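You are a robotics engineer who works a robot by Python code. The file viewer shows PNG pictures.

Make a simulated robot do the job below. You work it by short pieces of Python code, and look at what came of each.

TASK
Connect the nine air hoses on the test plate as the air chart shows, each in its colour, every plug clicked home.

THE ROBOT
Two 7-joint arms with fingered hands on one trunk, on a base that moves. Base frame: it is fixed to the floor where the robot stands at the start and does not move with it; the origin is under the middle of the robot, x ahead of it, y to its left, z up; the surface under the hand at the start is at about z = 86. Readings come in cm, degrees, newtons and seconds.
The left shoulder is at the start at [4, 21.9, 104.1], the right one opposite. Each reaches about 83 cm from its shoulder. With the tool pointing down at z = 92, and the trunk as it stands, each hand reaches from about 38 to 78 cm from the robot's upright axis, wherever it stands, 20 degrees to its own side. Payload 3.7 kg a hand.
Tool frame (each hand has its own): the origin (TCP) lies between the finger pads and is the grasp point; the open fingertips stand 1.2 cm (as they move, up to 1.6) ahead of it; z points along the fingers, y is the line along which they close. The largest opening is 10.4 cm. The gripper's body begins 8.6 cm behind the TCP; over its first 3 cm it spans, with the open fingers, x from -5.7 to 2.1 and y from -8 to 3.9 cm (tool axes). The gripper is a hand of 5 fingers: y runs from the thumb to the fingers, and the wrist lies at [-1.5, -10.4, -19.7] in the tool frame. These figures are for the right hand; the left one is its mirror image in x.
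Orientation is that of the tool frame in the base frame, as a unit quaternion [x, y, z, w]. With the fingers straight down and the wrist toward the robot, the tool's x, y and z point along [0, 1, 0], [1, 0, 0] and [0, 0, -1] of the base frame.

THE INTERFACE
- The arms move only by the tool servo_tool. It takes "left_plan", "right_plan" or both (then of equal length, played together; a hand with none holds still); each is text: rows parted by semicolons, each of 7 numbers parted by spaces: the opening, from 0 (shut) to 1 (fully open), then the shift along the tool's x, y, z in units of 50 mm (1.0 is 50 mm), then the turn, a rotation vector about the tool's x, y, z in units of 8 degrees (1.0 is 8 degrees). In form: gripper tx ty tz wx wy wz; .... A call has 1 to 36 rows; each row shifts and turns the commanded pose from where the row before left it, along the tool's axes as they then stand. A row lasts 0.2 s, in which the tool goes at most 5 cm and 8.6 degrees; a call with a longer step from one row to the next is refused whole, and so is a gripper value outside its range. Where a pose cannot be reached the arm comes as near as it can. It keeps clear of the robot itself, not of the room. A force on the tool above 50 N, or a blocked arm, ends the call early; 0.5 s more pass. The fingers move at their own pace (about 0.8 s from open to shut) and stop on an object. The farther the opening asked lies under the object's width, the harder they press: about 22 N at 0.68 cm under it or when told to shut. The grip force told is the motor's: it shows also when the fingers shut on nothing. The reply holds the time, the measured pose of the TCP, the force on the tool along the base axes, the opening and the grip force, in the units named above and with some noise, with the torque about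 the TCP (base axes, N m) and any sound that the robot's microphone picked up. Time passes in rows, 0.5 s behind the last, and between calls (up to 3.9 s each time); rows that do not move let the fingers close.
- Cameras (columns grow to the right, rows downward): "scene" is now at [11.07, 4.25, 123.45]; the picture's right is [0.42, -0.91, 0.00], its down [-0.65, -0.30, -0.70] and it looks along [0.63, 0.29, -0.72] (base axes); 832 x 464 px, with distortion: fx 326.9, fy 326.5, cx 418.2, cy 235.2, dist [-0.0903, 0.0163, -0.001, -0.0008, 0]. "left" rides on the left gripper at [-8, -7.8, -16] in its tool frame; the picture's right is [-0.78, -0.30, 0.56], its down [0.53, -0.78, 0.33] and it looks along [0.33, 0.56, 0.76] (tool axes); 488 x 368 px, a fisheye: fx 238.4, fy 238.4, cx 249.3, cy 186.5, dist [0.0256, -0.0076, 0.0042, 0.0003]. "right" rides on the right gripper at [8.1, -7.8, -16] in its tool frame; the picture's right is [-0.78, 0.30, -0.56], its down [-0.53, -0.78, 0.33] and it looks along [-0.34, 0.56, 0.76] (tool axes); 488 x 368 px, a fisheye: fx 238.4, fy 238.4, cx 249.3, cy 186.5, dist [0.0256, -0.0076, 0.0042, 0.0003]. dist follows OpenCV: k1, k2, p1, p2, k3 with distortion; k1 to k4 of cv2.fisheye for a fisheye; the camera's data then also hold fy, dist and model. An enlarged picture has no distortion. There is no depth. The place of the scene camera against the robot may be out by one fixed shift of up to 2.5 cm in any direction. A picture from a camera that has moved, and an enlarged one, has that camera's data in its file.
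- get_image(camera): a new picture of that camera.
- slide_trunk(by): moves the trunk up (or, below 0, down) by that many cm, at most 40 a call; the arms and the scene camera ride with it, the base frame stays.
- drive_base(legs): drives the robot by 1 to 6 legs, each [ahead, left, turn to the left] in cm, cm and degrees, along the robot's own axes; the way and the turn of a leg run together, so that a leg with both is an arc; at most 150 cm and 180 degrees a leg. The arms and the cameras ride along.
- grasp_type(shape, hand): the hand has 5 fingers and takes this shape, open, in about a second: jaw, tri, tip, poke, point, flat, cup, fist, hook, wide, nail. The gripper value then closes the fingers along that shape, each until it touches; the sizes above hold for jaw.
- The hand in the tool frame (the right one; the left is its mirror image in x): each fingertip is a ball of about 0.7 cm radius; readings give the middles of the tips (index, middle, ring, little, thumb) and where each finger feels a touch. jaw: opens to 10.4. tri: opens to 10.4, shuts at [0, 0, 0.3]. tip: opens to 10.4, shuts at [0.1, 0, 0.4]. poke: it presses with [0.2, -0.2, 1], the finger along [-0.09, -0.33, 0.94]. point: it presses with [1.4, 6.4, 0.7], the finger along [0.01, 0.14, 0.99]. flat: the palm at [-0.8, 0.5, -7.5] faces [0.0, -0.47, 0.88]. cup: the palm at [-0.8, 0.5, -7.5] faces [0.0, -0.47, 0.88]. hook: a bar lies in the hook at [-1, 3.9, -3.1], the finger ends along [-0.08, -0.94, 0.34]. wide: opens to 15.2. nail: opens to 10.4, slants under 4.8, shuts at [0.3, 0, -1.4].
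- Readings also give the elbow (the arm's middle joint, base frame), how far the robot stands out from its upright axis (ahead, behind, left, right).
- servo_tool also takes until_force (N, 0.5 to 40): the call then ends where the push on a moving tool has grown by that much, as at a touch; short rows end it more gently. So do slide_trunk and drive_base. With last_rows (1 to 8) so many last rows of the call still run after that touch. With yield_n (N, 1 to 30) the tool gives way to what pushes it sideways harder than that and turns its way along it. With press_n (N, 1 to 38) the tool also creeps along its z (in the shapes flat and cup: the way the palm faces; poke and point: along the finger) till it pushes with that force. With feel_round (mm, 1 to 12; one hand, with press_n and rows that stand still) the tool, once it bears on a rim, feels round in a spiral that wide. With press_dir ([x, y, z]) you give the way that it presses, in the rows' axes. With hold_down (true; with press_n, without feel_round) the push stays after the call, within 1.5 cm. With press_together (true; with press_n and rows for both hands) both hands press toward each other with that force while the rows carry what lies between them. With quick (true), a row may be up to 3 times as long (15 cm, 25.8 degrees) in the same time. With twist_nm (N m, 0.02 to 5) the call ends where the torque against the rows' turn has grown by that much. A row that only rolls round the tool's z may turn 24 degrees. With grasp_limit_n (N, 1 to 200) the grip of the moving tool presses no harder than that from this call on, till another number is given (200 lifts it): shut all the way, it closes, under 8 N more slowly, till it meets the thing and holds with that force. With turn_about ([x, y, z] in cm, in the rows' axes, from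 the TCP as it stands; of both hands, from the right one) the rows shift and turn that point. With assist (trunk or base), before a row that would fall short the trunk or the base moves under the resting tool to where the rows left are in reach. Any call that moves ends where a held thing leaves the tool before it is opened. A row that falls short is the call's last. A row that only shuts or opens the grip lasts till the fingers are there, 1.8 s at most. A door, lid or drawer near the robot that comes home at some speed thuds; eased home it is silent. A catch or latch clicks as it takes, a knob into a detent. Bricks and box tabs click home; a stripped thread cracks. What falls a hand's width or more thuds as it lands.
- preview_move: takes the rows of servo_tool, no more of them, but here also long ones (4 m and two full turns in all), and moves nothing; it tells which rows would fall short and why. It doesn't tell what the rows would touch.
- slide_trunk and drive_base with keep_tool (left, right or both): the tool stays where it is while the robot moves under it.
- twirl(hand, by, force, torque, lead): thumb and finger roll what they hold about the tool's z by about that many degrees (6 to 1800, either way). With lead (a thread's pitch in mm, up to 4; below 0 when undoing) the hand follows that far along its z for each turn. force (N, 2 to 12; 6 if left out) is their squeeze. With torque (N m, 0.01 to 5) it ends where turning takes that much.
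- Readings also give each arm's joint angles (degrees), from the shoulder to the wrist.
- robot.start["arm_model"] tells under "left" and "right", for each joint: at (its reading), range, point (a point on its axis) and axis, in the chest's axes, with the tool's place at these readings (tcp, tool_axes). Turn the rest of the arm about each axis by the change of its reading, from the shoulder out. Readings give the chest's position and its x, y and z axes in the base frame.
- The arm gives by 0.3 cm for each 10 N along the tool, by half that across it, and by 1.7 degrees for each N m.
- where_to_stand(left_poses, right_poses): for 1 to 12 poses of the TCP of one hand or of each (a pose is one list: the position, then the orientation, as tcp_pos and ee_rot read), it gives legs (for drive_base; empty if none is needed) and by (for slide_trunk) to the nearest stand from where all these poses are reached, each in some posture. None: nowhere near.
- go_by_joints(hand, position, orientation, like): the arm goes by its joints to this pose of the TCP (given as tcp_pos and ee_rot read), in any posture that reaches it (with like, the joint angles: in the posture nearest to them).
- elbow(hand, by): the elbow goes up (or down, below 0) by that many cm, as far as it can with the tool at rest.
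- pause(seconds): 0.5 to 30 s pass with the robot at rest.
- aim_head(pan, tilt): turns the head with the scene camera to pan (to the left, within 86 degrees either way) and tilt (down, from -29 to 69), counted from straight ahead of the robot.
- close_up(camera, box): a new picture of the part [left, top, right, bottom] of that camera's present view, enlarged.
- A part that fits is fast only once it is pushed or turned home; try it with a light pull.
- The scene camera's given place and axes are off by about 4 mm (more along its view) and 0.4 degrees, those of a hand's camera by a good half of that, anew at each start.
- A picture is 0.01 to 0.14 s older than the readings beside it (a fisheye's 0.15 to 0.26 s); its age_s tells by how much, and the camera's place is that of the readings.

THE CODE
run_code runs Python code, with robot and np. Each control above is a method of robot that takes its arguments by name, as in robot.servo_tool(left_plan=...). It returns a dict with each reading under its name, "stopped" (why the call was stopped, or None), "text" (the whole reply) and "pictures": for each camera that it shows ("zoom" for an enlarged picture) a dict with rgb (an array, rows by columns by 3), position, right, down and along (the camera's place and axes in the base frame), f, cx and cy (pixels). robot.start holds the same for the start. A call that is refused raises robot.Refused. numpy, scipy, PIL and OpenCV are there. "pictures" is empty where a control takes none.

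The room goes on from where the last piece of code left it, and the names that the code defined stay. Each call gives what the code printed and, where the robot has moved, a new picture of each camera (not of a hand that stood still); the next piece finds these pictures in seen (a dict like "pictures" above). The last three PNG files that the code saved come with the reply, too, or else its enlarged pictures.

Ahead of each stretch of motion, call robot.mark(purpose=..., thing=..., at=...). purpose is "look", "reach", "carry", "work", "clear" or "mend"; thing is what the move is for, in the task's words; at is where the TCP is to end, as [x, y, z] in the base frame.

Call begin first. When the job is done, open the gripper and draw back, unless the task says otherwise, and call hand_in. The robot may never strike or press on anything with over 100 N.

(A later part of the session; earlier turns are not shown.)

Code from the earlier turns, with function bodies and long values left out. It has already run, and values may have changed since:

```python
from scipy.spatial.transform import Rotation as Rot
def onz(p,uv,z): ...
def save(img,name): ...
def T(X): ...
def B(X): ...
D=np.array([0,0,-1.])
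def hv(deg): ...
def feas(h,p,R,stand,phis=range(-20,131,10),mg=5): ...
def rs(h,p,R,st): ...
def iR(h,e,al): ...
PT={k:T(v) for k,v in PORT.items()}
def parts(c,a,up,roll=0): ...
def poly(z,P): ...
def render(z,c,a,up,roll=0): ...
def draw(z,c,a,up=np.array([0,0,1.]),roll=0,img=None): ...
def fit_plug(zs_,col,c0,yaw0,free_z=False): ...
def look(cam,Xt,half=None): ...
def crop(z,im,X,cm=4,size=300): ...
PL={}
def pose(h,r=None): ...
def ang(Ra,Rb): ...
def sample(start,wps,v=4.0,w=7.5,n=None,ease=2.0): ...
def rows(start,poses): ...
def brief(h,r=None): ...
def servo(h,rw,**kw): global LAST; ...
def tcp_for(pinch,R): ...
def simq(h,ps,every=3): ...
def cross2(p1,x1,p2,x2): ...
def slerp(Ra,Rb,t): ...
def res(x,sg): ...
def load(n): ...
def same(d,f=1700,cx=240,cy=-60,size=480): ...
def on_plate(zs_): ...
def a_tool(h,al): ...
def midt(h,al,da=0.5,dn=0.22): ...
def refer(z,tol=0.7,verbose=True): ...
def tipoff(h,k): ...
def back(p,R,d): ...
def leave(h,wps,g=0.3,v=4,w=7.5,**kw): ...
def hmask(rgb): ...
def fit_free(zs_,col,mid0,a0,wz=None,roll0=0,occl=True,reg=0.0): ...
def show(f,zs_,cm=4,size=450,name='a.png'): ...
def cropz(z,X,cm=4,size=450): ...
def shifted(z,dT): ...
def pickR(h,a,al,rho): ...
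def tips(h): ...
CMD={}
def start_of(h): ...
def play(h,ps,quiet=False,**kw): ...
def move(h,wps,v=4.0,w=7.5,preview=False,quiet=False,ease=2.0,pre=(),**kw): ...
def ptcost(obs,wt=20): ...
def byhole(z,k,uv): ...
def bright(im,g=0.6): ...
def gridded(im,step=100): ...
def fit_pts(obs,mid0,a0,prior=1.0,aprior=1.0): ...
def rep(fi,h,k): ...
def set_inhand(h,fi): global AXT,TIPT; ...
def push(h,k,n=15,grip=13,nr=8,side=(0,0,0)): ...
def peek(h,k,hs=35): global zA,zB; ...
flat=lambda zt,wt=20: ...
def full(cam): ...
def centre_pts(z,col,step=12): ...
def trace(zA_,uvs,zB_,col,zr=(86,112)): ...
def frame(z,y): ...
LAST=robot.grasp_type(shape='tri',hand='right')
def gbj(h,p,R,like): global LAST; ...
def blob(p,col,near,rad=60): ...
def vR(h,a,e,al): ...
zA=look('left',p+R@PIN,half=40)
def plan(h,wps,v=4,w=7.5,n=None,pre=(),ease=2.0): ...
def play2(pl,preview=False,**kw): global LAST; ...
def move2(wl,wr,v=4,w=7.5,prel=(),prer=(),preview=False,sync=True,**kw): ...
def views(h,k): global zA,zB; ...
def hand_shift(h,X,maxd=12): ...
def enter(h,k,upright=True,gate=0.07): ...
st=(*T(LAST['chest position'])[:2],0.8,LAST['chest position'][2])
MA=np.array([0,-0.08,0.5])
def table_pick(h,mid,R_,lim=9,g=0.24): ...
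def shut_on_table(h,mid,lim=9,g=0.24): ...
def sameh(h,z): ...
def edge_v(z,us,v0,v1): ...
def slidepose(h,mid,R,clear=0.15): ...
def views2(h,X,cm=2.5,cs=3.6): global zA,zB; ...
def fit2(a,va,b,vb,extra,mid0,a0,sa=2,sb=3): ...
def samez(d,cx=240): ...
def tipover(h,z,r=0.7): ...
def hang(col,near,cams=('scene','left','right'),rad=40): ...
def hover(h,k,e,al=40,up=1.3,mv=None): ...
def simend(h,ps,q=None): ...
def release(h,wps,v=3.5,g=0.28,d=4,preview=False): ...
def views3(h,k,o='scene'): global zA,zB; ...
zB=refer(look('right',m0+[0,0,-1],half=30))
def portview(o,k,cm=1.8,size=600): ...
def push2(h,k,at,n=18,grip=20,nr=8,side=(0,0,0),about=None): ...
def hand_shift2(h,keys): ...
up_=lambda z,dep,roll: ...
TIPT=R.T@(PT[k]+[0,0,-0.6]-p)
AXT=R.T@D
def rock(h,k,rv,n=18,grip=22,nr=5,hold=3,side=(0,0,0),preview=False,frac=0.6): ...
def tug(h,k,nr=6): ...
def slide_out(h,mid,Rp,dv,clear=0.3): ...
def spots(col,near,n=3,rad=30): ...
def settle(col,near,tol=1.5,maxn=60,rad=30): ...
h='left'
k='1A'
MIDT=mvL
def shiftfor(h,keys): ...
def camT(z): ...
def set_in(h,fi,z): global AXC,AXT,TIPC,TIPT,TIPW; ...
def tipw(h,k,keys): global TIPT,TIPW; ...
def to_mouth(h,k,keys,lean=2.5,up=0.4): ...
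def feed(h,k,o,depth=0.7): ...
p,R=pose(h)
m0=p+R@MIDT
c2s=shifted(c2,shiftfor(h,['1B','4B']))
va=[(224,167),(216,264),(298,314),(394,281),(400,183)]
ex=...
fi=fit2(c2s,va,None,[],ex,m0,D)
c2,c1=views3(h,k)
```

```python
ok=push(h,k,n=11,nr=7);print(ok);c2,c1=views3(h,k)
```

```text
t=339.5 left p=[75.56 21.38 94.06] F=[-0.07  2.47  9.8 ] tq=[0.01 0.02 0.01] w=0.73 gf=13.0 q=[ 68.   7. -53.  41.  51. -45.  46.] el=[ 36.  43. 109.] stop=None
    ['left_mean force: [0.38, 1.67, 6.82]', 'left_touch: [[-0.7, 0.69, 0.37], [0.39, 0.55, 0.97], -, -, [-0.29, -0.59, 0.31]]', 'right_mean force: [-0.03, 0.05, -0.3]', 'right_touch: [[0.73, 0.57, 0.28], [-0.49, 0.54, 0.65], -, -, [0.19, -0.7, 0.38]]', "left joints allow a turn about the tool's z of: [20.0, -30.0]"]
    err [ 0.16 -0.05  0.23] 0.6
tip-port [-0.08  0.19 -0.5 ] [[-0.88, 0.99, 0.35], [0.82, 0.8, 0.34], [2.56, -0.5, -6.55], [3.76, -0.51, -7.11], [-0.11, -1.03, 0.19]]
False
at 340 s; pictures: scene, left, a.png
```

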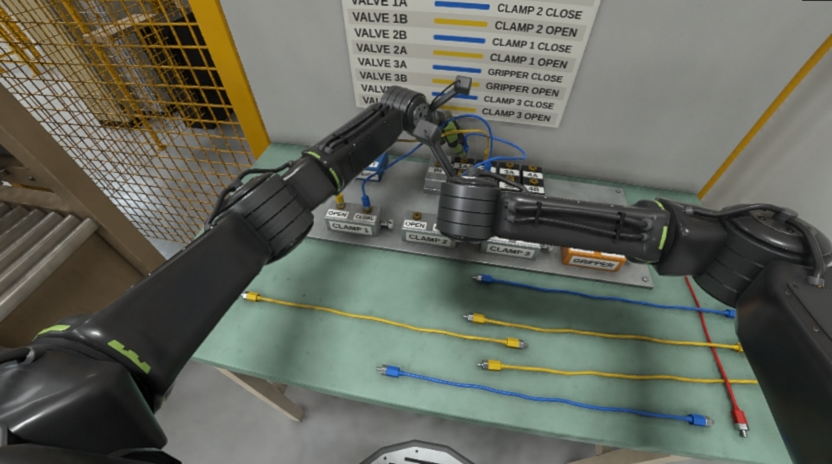

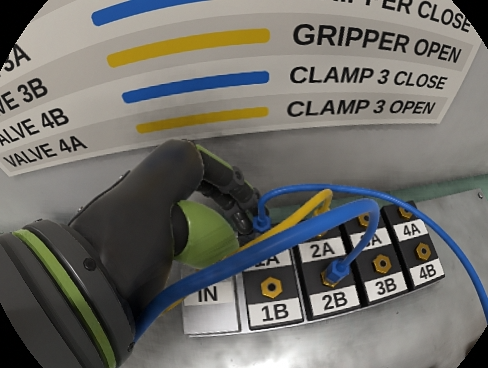

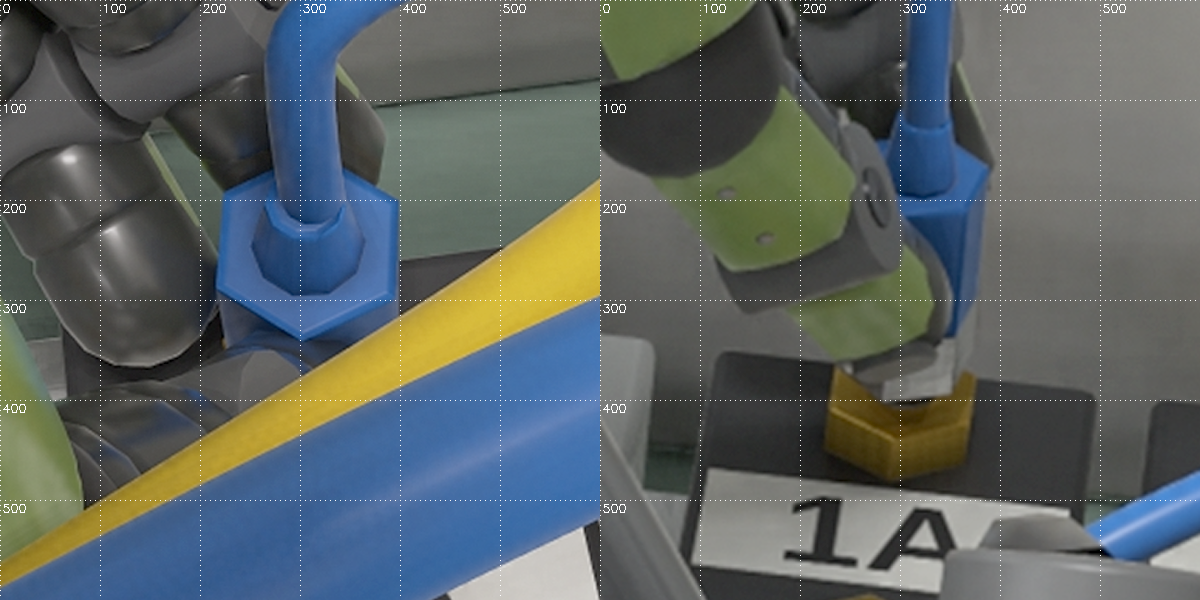

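```python
def lean(h,k,c2,va,keys,dep=0.55):
    """lean of a plug standing in port k from its rear hex corners in the hand picture"""
    z=shifted(c2,shiftfor(h,keys));cen=np.mean(np.array(va,float),axis=0);X=T(onz(z,cen,PT[k][2]+3.6-dep));d=(X-PT[k])[:2]
    print('rear centre off the axis',d,'lean deg',np.degrees(d/3.2));return d/3.2
ln=lean(h,k,c2,[(222,195),(216,292),(301,341),(397,300),(399,200),(312,155)],['1B','4B'])
```

```text
{'1B': array([0.13, 0.09, 0.02]), '4B': array([ 0.12,  0.03, -0.  ])}
rear centre off the axis [-0.28  0.17] lean deg [-4.99  2.97]
at 340 s; pictures: 975_zoom.png, 976_zoom.png
```

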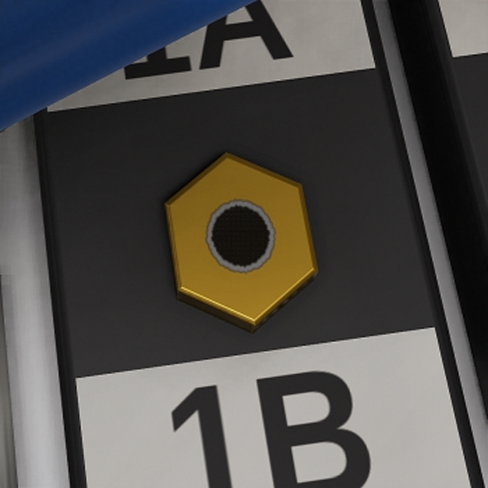

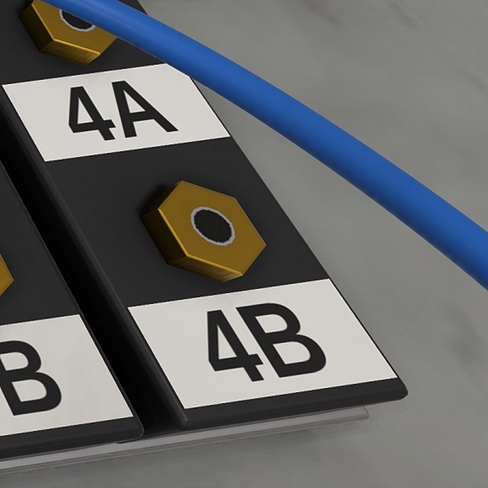

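```python
ok=rock(h,k,np.array([0,3.5,0]),n=14,grip=14,nr=4,hold=3,side=(0,0.1,0));print(ok);c2,c1=views3(h,k)
```

```text
t=341.2 left p=[75.79 21.31 93.53] F=[ 1.03  1.41 11.  ] tq=[-0.06  0.02  0.03] w=0.72 gf=13.7 q=[ 71.   4. -52.  33.  55. -47.  41.] el=[ 36.  41. 110.] stop=None
    ['left_mean force: [0.2, 1.34, 10.28]', 'left_touch: [[-0.81, 0.65, 0.48], [0.41, 0.48, 1.12], -, -, [-0.32, -0.6, 0.35]]', 'right_mean force: [-0.29, -0.08, -0.28]', 'right_touch: [[0.69, 0.62, 0.26], [-0.48, 0.53, 0.69], -, -, [0.2, -0.69, 0.32]]', "left joints allow a turn about the tool's z of: [20.0, -20.0]", 'heard: snap']
    err [-0.14  0.17  0.54] 0.3
tip-port [-0.03  0.11 -1.05] [[-0.88, 0.99, 0.35], [0.79, 0.77, 0.25], [2.56, -0.5, -6.55], [3.76, -0.51, -7.11], [-0.11, -1.03, 0.19]]
True
refer ['1B'] shift [0.01 0.01 0.01] rest 0.0
at 341 s; pictures: scene, left, a.png
```

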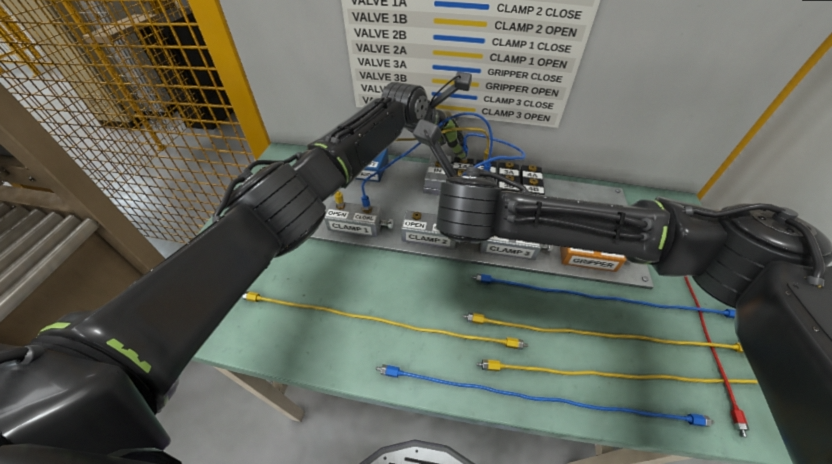

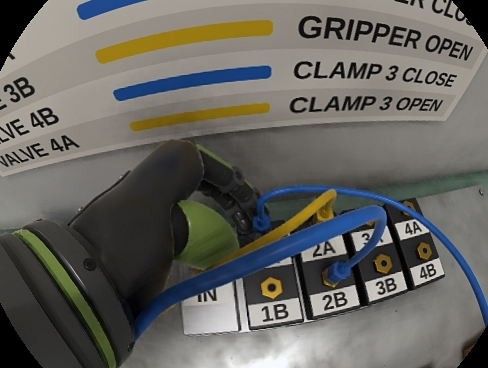

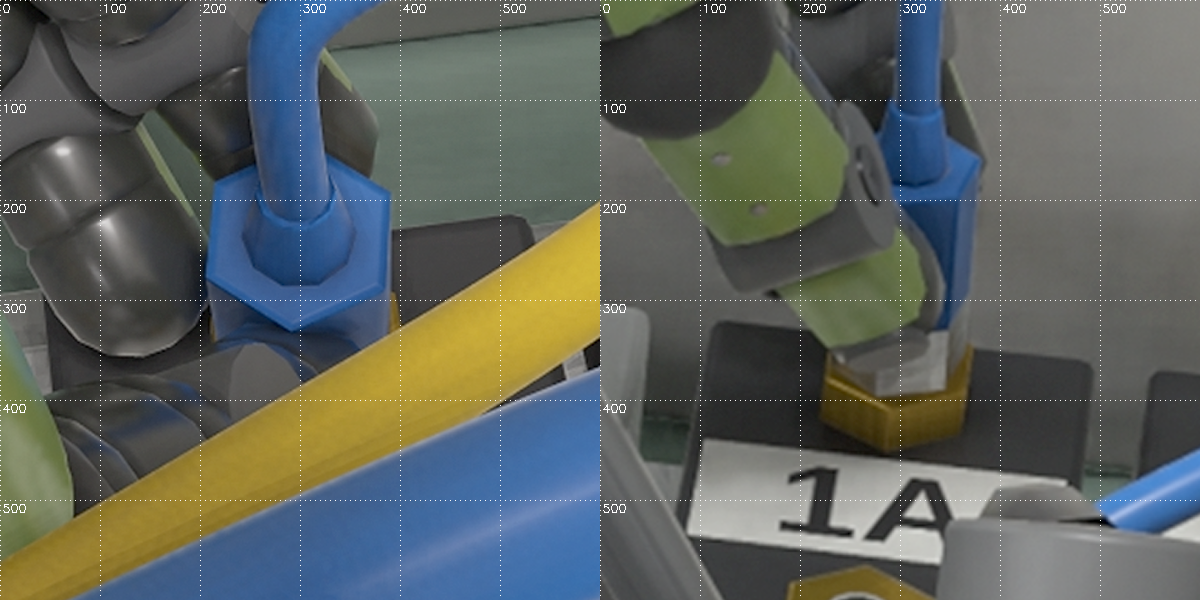

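```python
fz=tug(h,k,5)
if fz<-1.5:
    p,R=pose(h)
    release(h,[((74,28,107),R,0.26),((67,35,114),R,0.3),((54,42,111),iR(h,hv(-70),40),0.3)],g=0.24,v=3)
    h='right';k='C2C';MIDT=np.array([-0.2,0,0.7]);c2,c1=views3(h,k,'left')
```

```text
t=342.5 left p=[75.72 21.38 93.8 ] F=[ 0.85 -0.8  -6.7 ] tq=[ 0.03 -0.01  0.02] w=0.65 gf=13.7 q=[ 71.   4. -52.  35.  54. -49.  43.] el=[ 36.  41. 110.] stop=None
    ['left_mean force: [1.39, 0.01, -0.16]', 'left_touch: [[-0.74, 0.72, 0.37], [0.42, 0.61, 1.09], -, -, [-0.2, -0.6, 0.29]]', 'right_mean force: [-0.28, 0.04, -0.63]', 'right_touch: [[0.57, 0.63, 0.33], [-0.56, 0.43, 0.67], -, -, [0.21, -0.73, 0.38]]', "left joints allow a turn about the tool's z of: [20.0, -20.0]"]
    err [ 0.07 -0.08 -0.27] 0.96
tip-port [-0.14  0.22 -0.78]
t=348.6 left p=[ 53.92  42.09 111.23] F=[ 1.04  0.08 -0.1 ] tq=[-0.   -0.02 -0.02] w=3.01 gf=0.2 q=[ 52.  62. -30. 116.  66. -70.  75.] el=[ 19.  67. 111.] stop=None
    ['right_touch: [[0.54, 0.59, 0.28], [-0.59, 0.39, 0.71], -, -, [0.07, -0.74, 0.45]]', "left joints allow a turn about the tool's z of: [210.0, -150.0]"]
    err [ 0.08 -0.09 -0.23] 0.4
refer ['C2C'] shift [ 0.03 -0.06  0.05] rest 0.0
at 349 s; pictures: scene, left, a.png
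```

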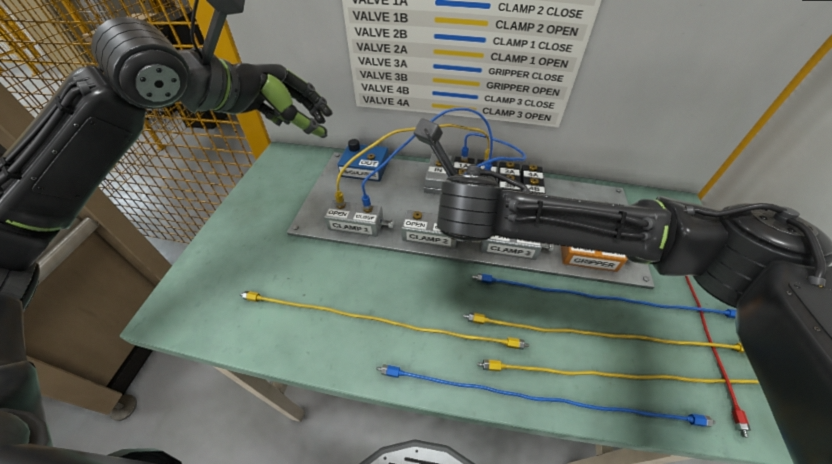

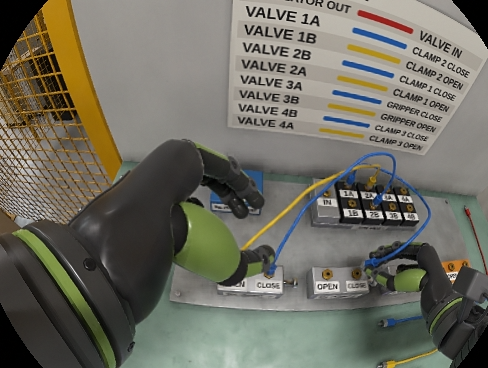

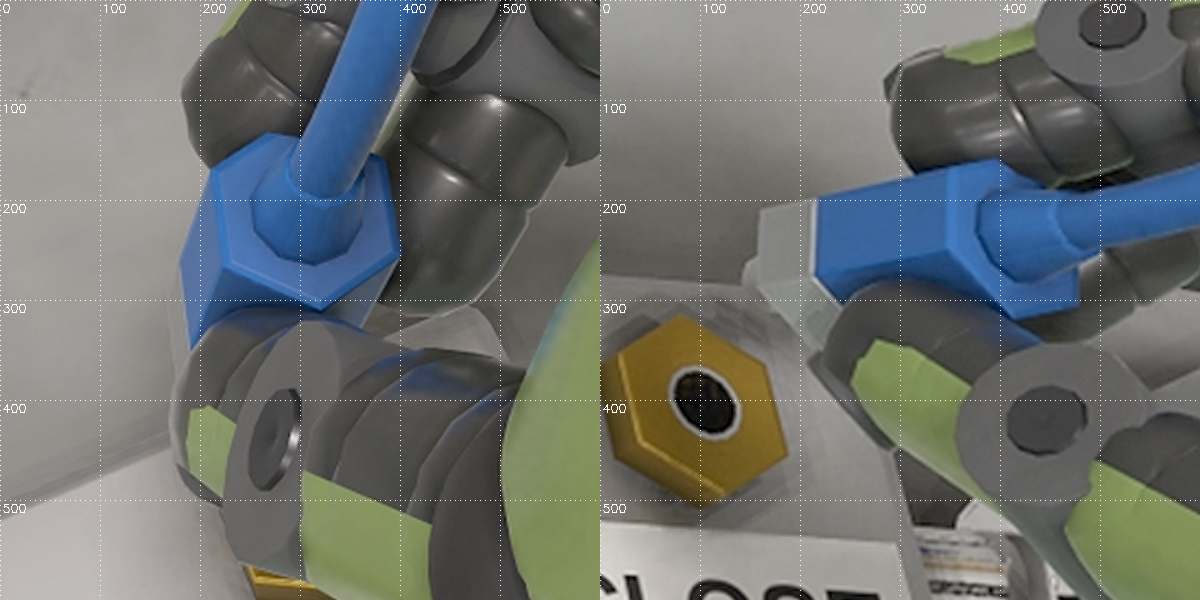

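```python
p,R=pose(h);m0=p+R@MIDT;keys=['C2O','IN','1B'];sh=shiftfor(h,keys);c2s=shifted(c2,sh)
va=[(268,132),(211,169),(218,266),(318,308),(400,250),(385,156)]
ex=[(c2s,-.78,-2,(189,350),3),(c2s,-.78,-1,(180,265),3),(c1,-3.38,None,(475,222),3),(c1,0,None,(198,276),12)]
fi=fit2(c2s,va,c1,[(398,158),(349,170),(349,247),(408,318),(479,305)],ex,m0,D);rep(fi,h,k);show(fi,[shifted(zA,sh),zB],cm=3.5,size=500)
```

```text
{'C2O': array([ 0.03, -0.06,  0.  ]), 'IN': array([-0.05, -0.03, -0.06]), '1B': array([-0.05,  0.  , -0.05])}
cost 87.8 axis [ 0.12  0.19 -0.98] | tool mid [-0.07  0.11  0.88] axis [-0.42 -0.04  0.91] | tip-port [0.47 0.42 1.99]
at 349 s; pictures: a.png
```

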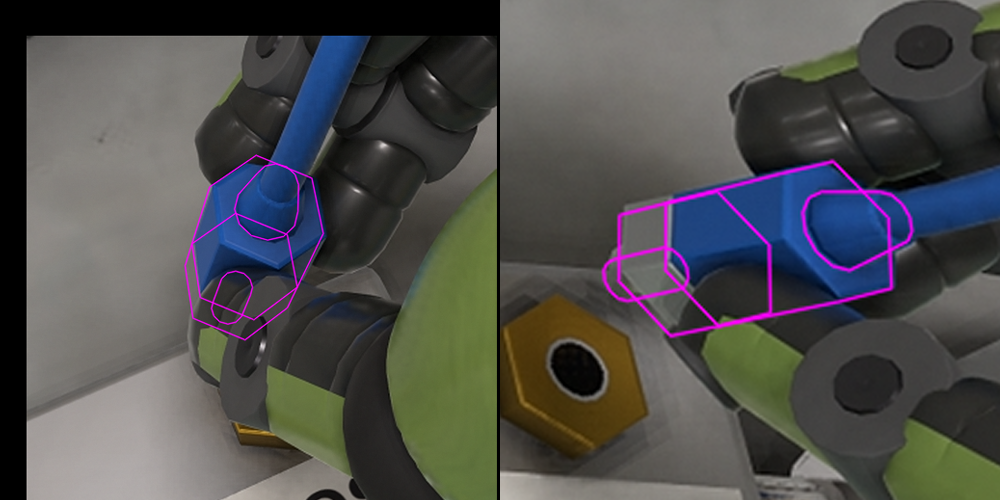

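```python
set_in(h,fi,c2s);o=to_mouth(h,k,keys,lean=1.5,up=0.5);c2,c1=views3(h,k,'left')
```

```text
{'C2O': array([0.04, 0.07, 0.01]), 'IN': array([-0.02,  0.09, -0.03]), '1B': array([-0.02,  0.11, -0.06])}
at the mouth [0.05 0.02 0.43]
at 350 s; pictures: scene, right, a.png
```

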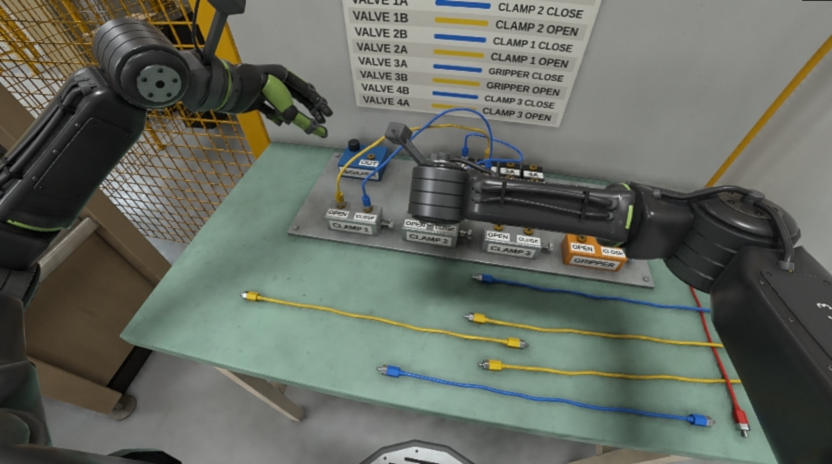

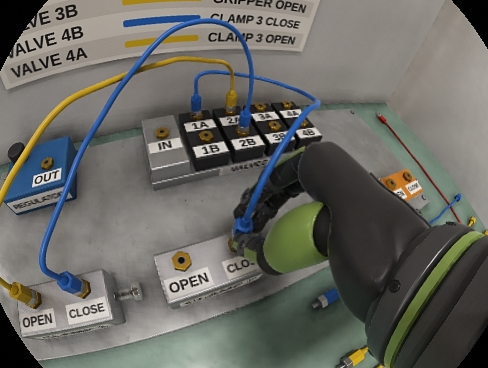

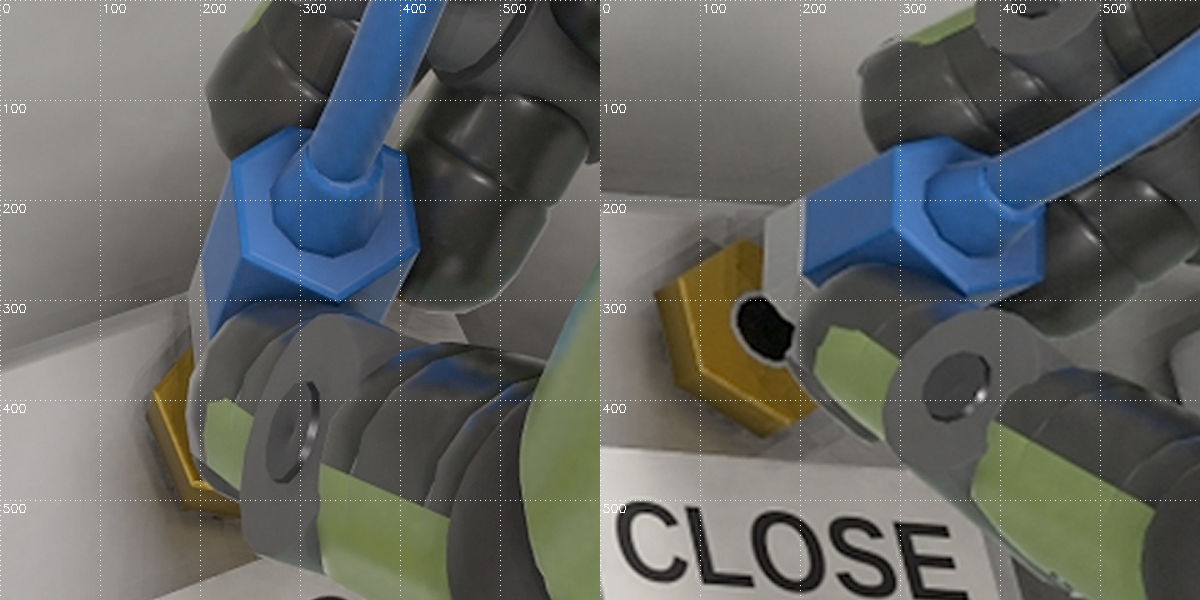

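```python
sh=shiftfor(h,['C2O']);c2s=shifted(c2,sh);c1h=byhole(c1,k,(165,328))
va=[(292,127),(232,162),(239,258),(339,302),(420,245),(406,150)]
ex=[(c2s,-.78,-2,(209,341),3),(c2s,-.78,-1,(200,260),3),(c1h,-3.38,None,(412,190),3)]
vb=[(343,137),(296,150),(296,228),(372,295),(441,284),(445,205)]
fi=fit2(c2s,va,c1h,vb,ex,PT[k]+[0,0,2.7],D);rep(fi,h,k)
fb=fit2(c1h,vb,None,[],[(c1h,-.78,-1,(206,197),2),(c1h,0,-1,(166,217),2),(c1h,-.78,-2,(205,278),2),(c1h,-3.38,None,(412,190),3)],fi['mid'],D,sa=2);rep(fb,h,k)
save(np.hstack([draw(z,fi['c'],fi['a'],fi['up'],fi['roll']) for z in (c2s,c1h)]),'a.png')
```

```text
{'C2O': array([0.04, 0.07, 0.01])}
hole shift [-0.13 -0.15  0.05]
cost 119.0 axis [ 0.04 -0.02 -1.  ] | tool mid [-0.01  0.18  0.76] axis [-0.41 -0.03  0.91] | tip-port [0.12 0.04 0.57]
cost 89.9 axis [ 0.05 -0.02 -1.  ] | tool mid [-0.3   0.39  1.09] axis [-0.41 -0.02  0.91] | tip-port [ 0.24 -0.21  0.17]
at 350 s; pictures: a.png
```

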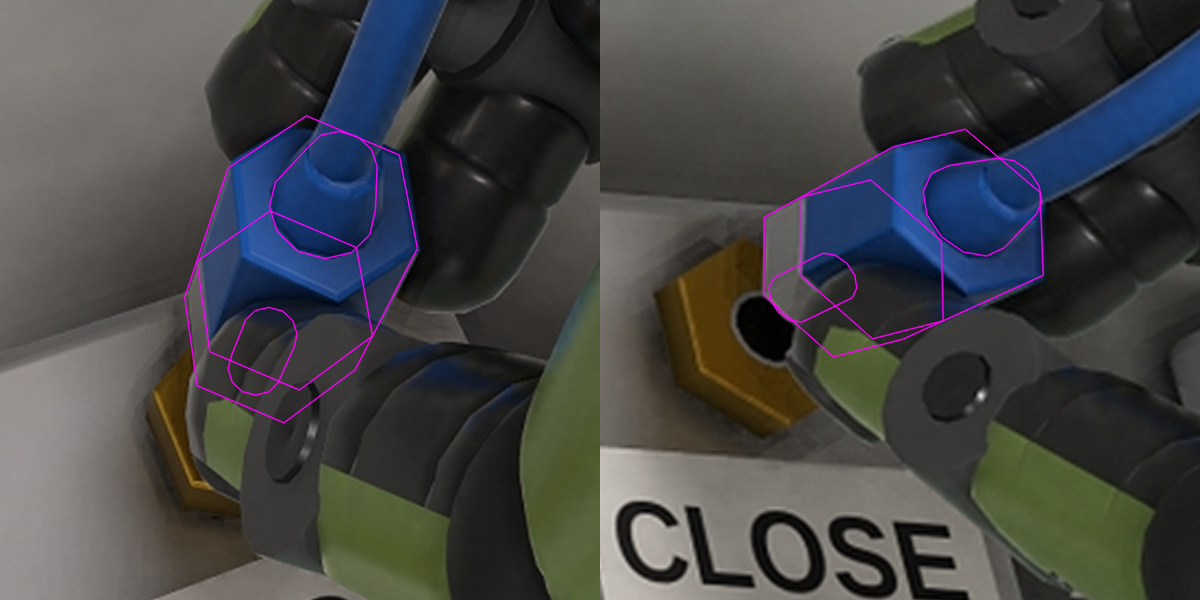

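```python
va[0]=None;vb[0]=None;fi=fit2(c2s,va,c1h,vb,ex,PT[k]+[0,0,2.7],D);rep(fi,h,k);set_in(h,fi,c2s)
feed(h,k,TIPW-PT[k]);o=tipw(h,k,['C2O']);print(o)
if o[2]<-0.22 and np.hypot(*o[:2])<0.25: ok=push(h,k,n=14,nr=8);print(ok)
c2,c1=views3(h,k,'left')
```

```text
cost 26.9 axis [ 0.05 -0.03 -1.  ] | tool mid [0.01 0.17 0.67] axis [-0.41 -0.02  0.91] | tip-port [0.12 0.01 0.66]
t=352.1 right p=[55.83 21.95 94.29] F=[ 0.76 -1.19  0.1 ] tq=[ 0.02  0.03 -0.02] w=0.65 gf=13.0 q=[ 79.   9. -93.  96.  32. -96. 136.] el=[ 37.  -7. 114.] stop=stopped in row 6 (right hand): the force on the tool changed by as much as was asked; the commanded pose now lies on the row's line, as far along as the tool got
    ['right_touch: [[0.57, 0.65, 0.31], [-0.61, 0.48, 0.82], -, -, [0.18, -0.66, 0.42]]', "right joints allow a turn about the tool's z of: [60.0, -360.0]", "stopped in row 6 (right hand): the force on the tool changed by as much as was asked; the commanded pose now lies on the row's line, as far along as the tool got"]
    err [ 0.01  0.23 -0.34] 0.83
tip-port [-0.02 -0.23 -0.29]
{'C2O': array([ 0.11, -0.06,  0.04])}
[-0.02 -0.11 -0.26]
t=353.9 right p=[55.95 22.02 93.51] F=[-0.43 -1.95  9.7 ] tq=[-0.02  0.03 -0.02] w=0.71 gf=12.9 q=[ 78.   9. -94.  95.  30. -95. 137.] el=[ 37.  -7. 113.] stop=None
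    ['left_mean force: [0.04, -0.18, -0.06]', 'right_mean force: [-0.04, -1.72, 8.79]', 'right_touch: [[0.62, 0.66, 0.32], [-0.52, 0.44, 0.91], -, -, [0.06, -0.73, 0.39]]', "right joints allow a turn about the tool's z of: [70.0, -360.0]", 'heard: snap']
    err [-0.12 -0.07  0.78] 0.66
tip-port [ 0.12 -0.03 -1.03] [[0.83, 1.07, 0.37], [-0.88, 0.74, 0.26], [-2.51, -0.4, -6.55], [-3.65, -0.61, -6.99], [-0.09, -1.15, 0.27]]
True
at 354 s; pictures: scene, right, a.png
```

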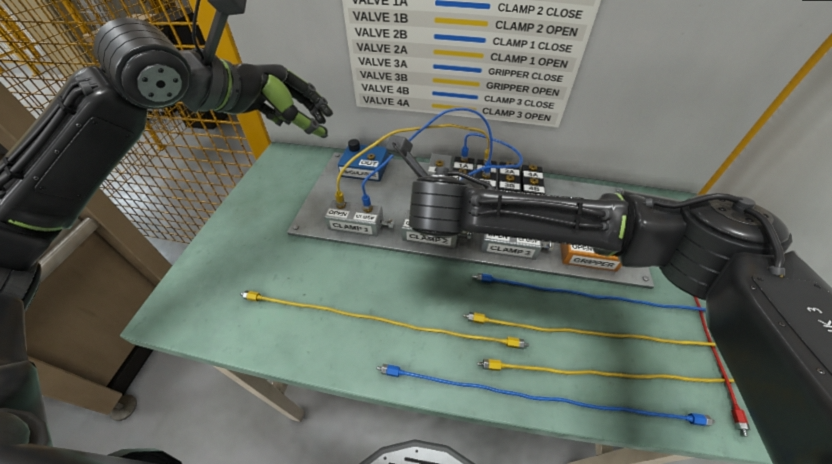

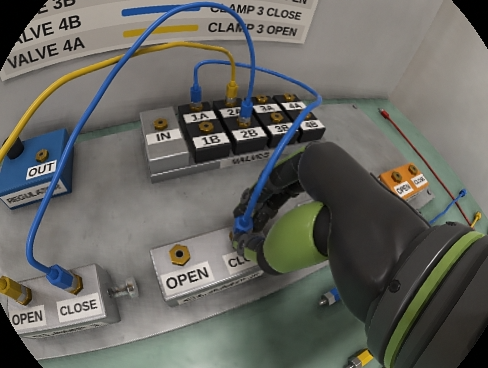

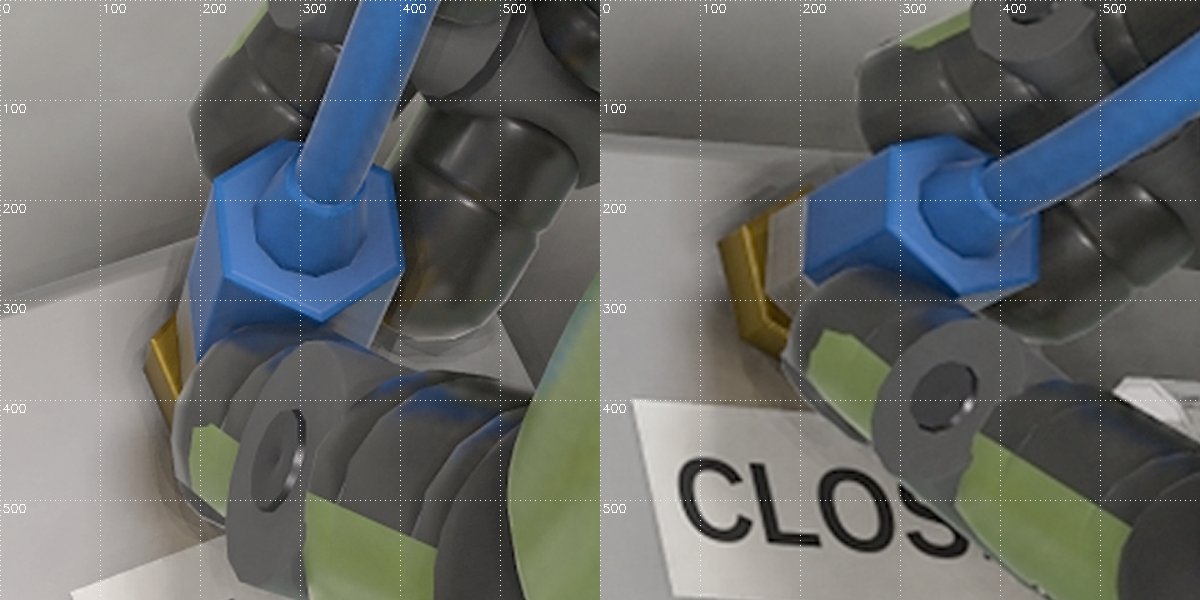

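```python
fz=tug(h,k,5)
zs=refer(look('scene',[35.75,53.8,86.7],half=45));f=fit_plug([zs],'y',np.array([35.75,53.8]),90);print(f['mid'],f['yaw'],f['cost'])
mid=f['mid'].copy();mid[2]=86.72
for al,rho in ((45,10),(45,5),(52,8),(40,5)):
    Rp=pickR('left',hv(f['yaw']),al,rho);pg=slidepose('left',mid,Rp,0.3);print(al,rho,rs('left',pg,Rp,st),rs('left',pg+[0,0,2],Rp,st),[x[1].round()[3] for x in feas('left',pg+[0,0,2],Rp,st,phis=(40,),mg=0)])
for e_ in (5,15,25): print(e_,rs('right',*hover('right','1B',e_,35),st))
for e_ in (-10,-25,-40): print(e_,rs('left',*hover('left','C2O',e_,35),st))
```

```text
t=355.1 right p=[55.87 21.99 93.72] F=[-0.51 -0.91 -5.9 ] tq=[-0.02  0.09  0.03] w=0.63 gf=13.2 q=[ 78.   9. -93.  95.  32. -96. 136.] el=[ 37.  -7. 113.] stop=None
    ['left_mean force: [0.2, -0.14, -0.26]', 'right_mean force: [0.71, -1.06, -1.64]', 'right_touch: [[0.57, 0.67, 0.37], [-0.49, 0.55, 0.91], -, -, [0.04, -0.57, 0.42]]', "right joints allow a turn about the tool's z of: [70.0, -360.0]"]
    err [ 0.08  0.02 -0.21] 0.85
tip-port [ 0.   -0.07 -0.83]
[35.77 53.87 86.72] 90.3391517817971 -4.925474702860077
45 10 neg -10..110 pos -10..70 neg - pos - [np.float64(140.0), np.float64(140.0)]
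45 5 neg -10..110 pos -10..60 neg - pos - [np.float64(140.0), np.float64(140.0)]
52 8 neg -10..110 pos -10..50 neg - pos - [np.float64(142.0), np.float64(142.0)]
40 5 neg -20..80 pos -20..70 neg -20..70 pos -20..60 [np.float64(138.0), np.float64(138.0)]
5 neg - pos -
15 neg 50..120 pos 80..120
25 neg 20..130 pos 20..130
-10 neg 0..10 pos 0..130
-25 neg -10..100 pos -10..130
-40 neg -10..110 pos -10..130
at 355 s; pictures: scene, 1021_zoom.png
```

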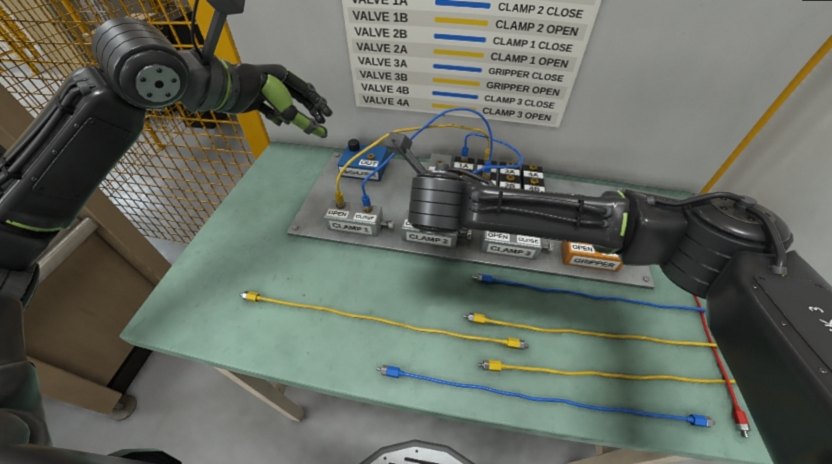

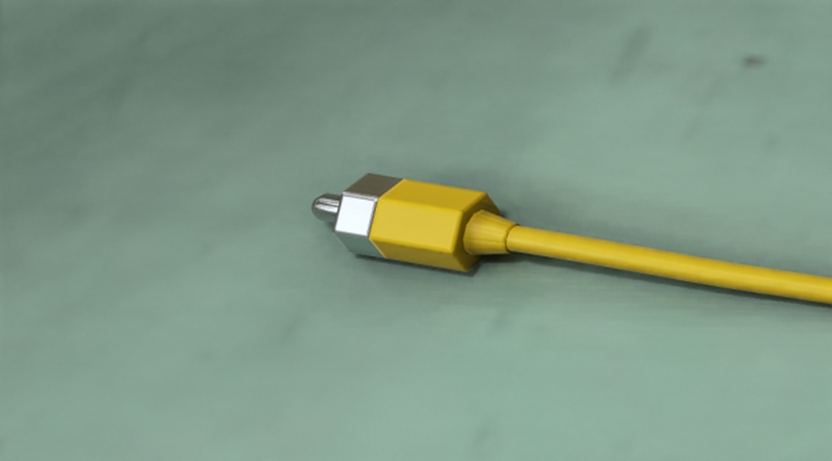

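```python
Rp=pickR('left',hv(f['yaw']),45,9);pg=slidepose('left',mid,Rp,0.3)
CMD.pop('right',None);p,R=pose('right');pl_,Rl_=start_of('left');Rw=iR('right',hv(60),40)
wr=[(back(p,R,3.5)+[-0.8,-0.8,0],R,0.28),(np.array([46,14,99.]),Rw,0.3)]
wl=[(np.array([47,52,101.]),slerp(Rl_,Rp,0.5),0.3),(np.array([40,55,92.5]),slerp(Rl_,Rp,0.93),0.3),(pg+[0,0,1.8],Rp,0.3)]
a_,b_=move2(wl,wr,v=3.5,prer=(0.28,0.28),sync=False,preview=True);simq('left',a_)
```

```text
15 rows ['every row is in reach']
0 True [ 52.  62. -31. 116.  65. -71.  74.] [ 19.  68. 111.]
3 True [ 49.  70. -34. 121.  60. -74.  65.] [ 16.  70. 113.]
6 True [ 45.  75. -40. 129.  45. -79.  60.] [ 13.  70. 114.]
9 True [ 39.  74. -50. 137.  23. -89.  57.] [ 13.  70. 112.]
12 True [  31.   68.  -65.  140.   -5. -103.   53.] [ 13.  69. 108.]
14 True [  27.   65.  -70.  141.  -14. -108.   53.] [ 13.  68. 106.]
at 355 s; pictures: scene
```

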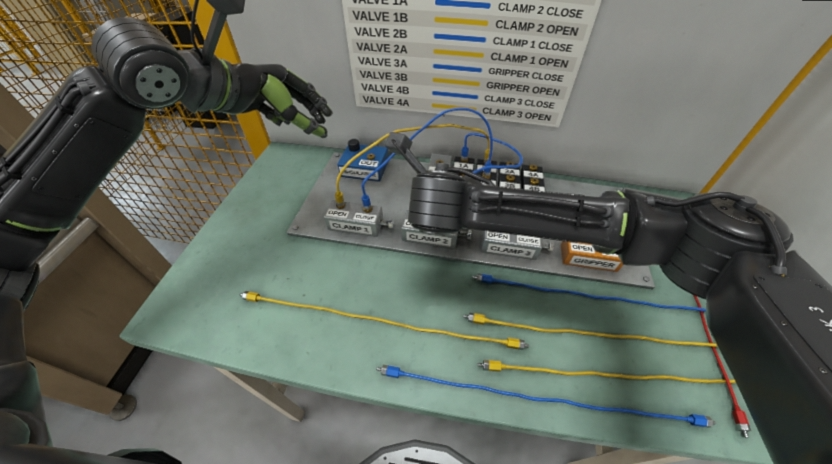

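```python
robot.mark(purpose='reach',thing='yellow hose plug',at=B(pg).round(1).tolist())
move2(wl,wr,v=3.5,prer=(0.28,0.28),sync=False)
h='left';zl=look('left',mid,half=36);f=fit_plug([zl],'y',mid[:2],90);print(f['mid'],f['yaw'],f['cost']);show(f,[zl])
```

```text
t=359.2 left p=[35.93 53.31 89.53] F=[-1.02  0.02 -0.3 ] tq=[ 0.02 -0.03  0.01] w=3.01 gf=0.0 q=[  25.   64.  -68.  141.  -14. -107.   52.] el=[ 13.  68. 106.] stop=None
    ["left joints allow a turn about the tool's z of: [250.0, -120.0]", "right joints allow a turn about the tool's z of: [50.0, -360.0]"]
    err [-0.11  0.11 -0.13] 0.47
t=359.2 right p=[45.68 14.09 99.22] F=[-0.16 -0.27  0.  ] tq=[-0.    0.04  0.01] w=3.14 gf=0.1 q=[ 76.  39. -91. 136.  23. -88. 142.] el=[ 32. -22. 113.] stop=None
    ["left joints allow a turn about the tool's z of: [250.0, -120.0]", "right joints allow a turn about the tool's z of: [50.0, -360.0]"]
    err [ 0.32 -0.09 -0.22] 0.4
[34.88 52.53 86.72] 87.13890736981283 -1.8774195878253648
at 359 s; pictures: scene, right, left, a.png
```

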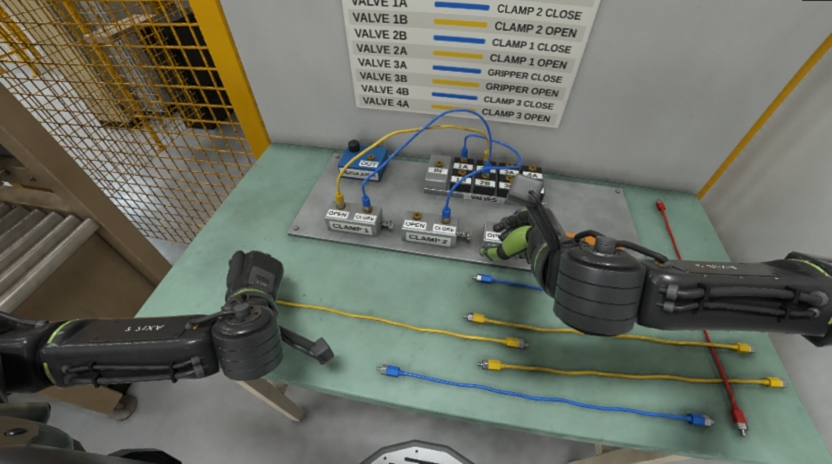

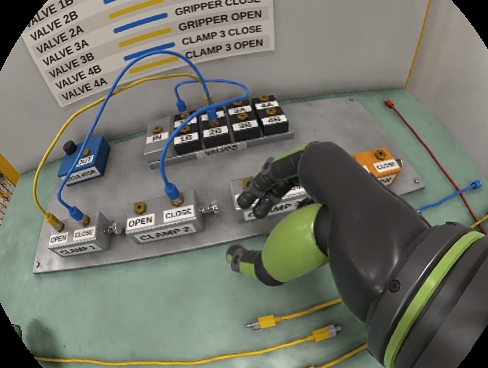

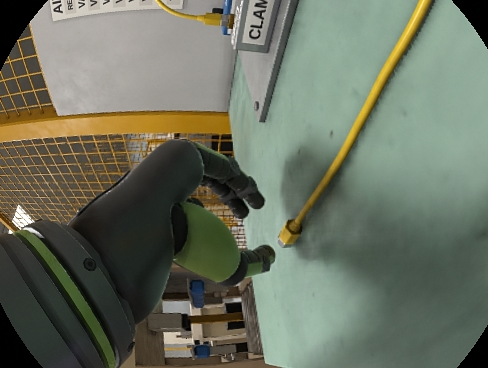

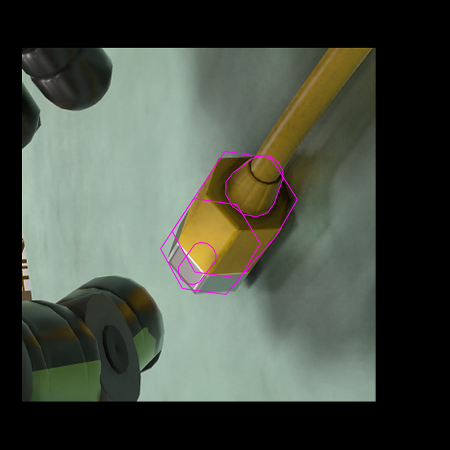

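```python
for i in range(2):
    zl=look('left',mid,half=36);ff=fit_free([zl],'y',mid,hv(90),wz=lambda m,a:5*(m[1]-53.85)**2+20*a[2]**2);print(ff['mid'],ff['at'],ff['cost'],T(zl['position']))
p,R=pose(h);print(p+R@np.array([-8,-7.8,-16]));show(ff,[zl])
```

```text
[35.5  53.88 86.11] [-0.    1.   -0.01] -2.0893812018478175 [27.16 36.25 93.79]
[35.5  53.88 86.11] [-0.  1. -0.] -2.2543060813002973 [27.16 36.25 93.79]
[27.37 36.34 93.95]
at 359 s; pictures: a.png
```

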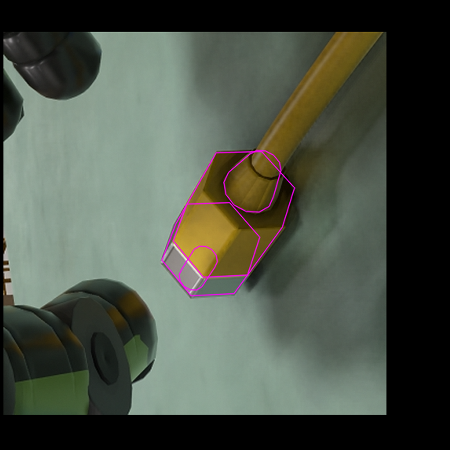

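```python
def slide_out2(h,mid,Rp,dv,clear=-0.3,up=0.2):
    p,R=pose(h);pc,_=start_of(h);pg=slidepose(h,mid,Rp,clear)+(pc-p)*0.7
    move(h,[(pg+[0,0,0.8],Rp,0.3),(pg,Rp,0.3)],v=0.6,until_force=2,ease=1);print(tips(h))
    touched=bool(LAST['stopped']) or T(LAST[h+'_force'])[2]>1.5
    pc,Rc=start_of(h);pc=pc+[0,0,up if touched else 0];play(h,[(pc,Rc,0.25),(pc,Rc,0)],grasp_limit_n=3);print(tips(h),LAST[h+'_fingertips'])
    ft=np.array(LAST[h+'_fingertips'])
    if ft[0,1]-ft[4,1]<1.9: print('nothing in the fingers');return False
    return True
ok=slide_out2(h,np.array([35.75,53.9,86.72]),Rp,None)
p,R=pose(h);zl=look('left',p+R@MA,half=40);save(samez(zl)['rgb'],'a.png')
```

```text
t=361.0 left p=[35.69 53.34 87.46] F=[-0.09 -0.39  0.2 ] tq=[-0.05  0.01 -0.02] w=3.11 gf=0.0 q=[  25.   64.  -71.  139.  -16. -106.   55.] el=[ 13.  68. 105.] stop=stopped in row 6 (left hand): the force on the tool changed by as much as was asked; the commanded pose now lies on the row's line, as far along as the tool got
    ['left_touch: [-, -, -, -, [-0.3, -2.67, 1.23]]', "left joints allow a turn about the tool's z of: [250.0, -120.0]", "stopped in row 6 (left hand): the force on the tool changed by as much as was asked; the commanded pose now lies on the row's line, as far along as the tool got"]
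    err [ 0.03  0.18 -0.55] 0.56
[[38.07 53.02 86.87]
 [37.71 54.21 88.07]
 [33.43 53.67 86.97]]
t=362.8 left p=[35.7  53.25 87.71] F=[-0.5 -0.4  0.9] tq=[-0.02  0.   -0.02] w=0.76 gf=3.3 q=[  25.   64.  -70.  139.  -16. -106.   55.] el=[ 13.  68. 106.] stop=None
    ['left_touch: [[-1.01, 0.66, 0.49], [0.54, 0.39, 1.13], -, -, [-0.34, -0.71, 0.59]]', "left joints allow a turn about the tool's z of: [250.0, -120.0]"]
    err [-0.01  0.09 -0.05] 0.0
[[37.12 52.99 87.15]
 [36.38 54.08 88.24]
 [34.57 53.45 87.28]] [[-0.74, 1.31, 0.37], [0.88, 0.76, 0.28], [2.47, -0.67, -5.74], [3.77, -0.86, -6.32], [-0.02, -1.18, 0.32]]
at 363 s; pictures: scene, left, a.png
```

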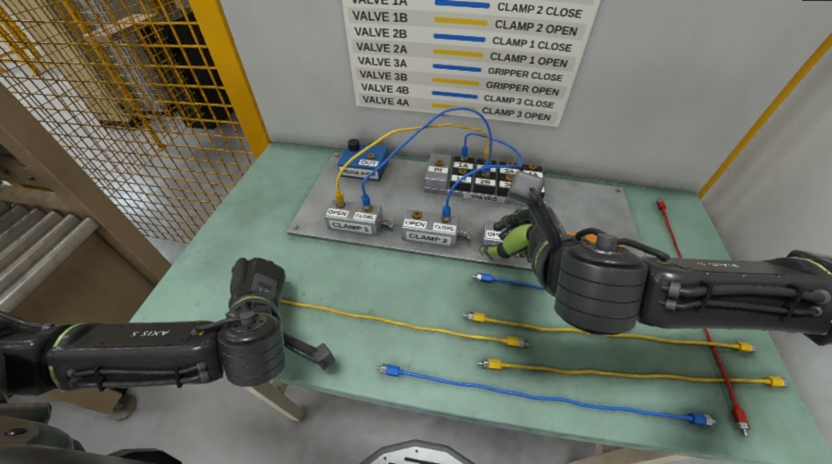

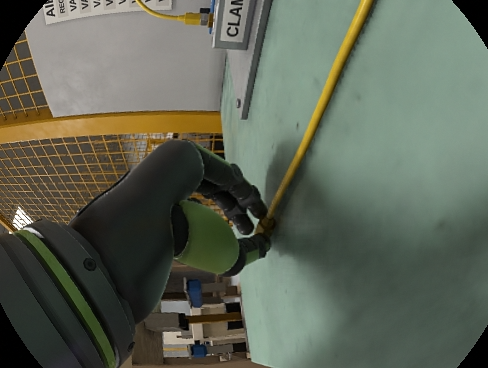

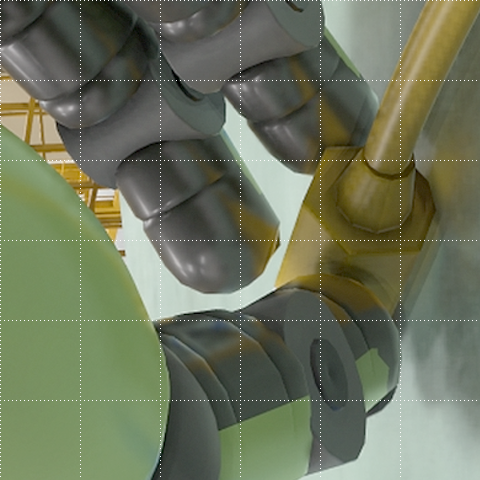

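```python
pc,Rc=start_of(h);pe=pc+[0,23.6,-0.15]
robot.mark(purpose='carry',thing='yellow hose plug to the table edge',at=B(pe).round(1).tolist())
move(h,[(pc+[0,1,-0.12],Rc,0),(pe,Rc,0)],v=2.0);print(tips(h),LAST[h+'_fingertips'])
zs=refer(look('scene',[35.9,31,86.7],half=45));f=fit_plug([zs],'y',np.array([35.9,31.0]),-89);print(f['mid'],f['yaw'],f['cost'],f['mid']-PL[('L3',1)]['mid'])
c2,c1=views2(h,[35.7,76.8,85.0]);edge1=c2
```

```text
t=366.3 left p=[35.71 76.72 87.65] F=[-0.24 -0.15  0.  ] tq=[ 0.    0.   -0.03] w=0.02 gf=3.4 q=[ 19.  99. -69. 118. -13. -56.  78.] el=[  5.  71. 123.] stop=stopped in row 14 (left hand): the held thing left the tool; the commanded pose is now the measured one
    ["left joints allow a turn about the tool's z of: [90.0, -90.0]", 'stopped in row 14 (left hand): the held thing left the tool; the commanded pose is now the measured one']
    err [-0.01  0.22 -0.14] 0.0
[[36.45 76.42 86.75]
 [36.03 77.69 88.08]
 [35.12 77.01 87.37]] [[-0.93, 0.59, 0.5], [0.95, 0.4, 0.41], [2.45, -0.69, -5.62], [3.6, -0.77, -6.25], [0.08, -0.62, 0.34]]
[36.   30.52 86.72] -89.00744537767469 -3.426115016472681 [ 0.12 22.45 -0.08]
at 367 s; pictures: scene, left, a.png
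```

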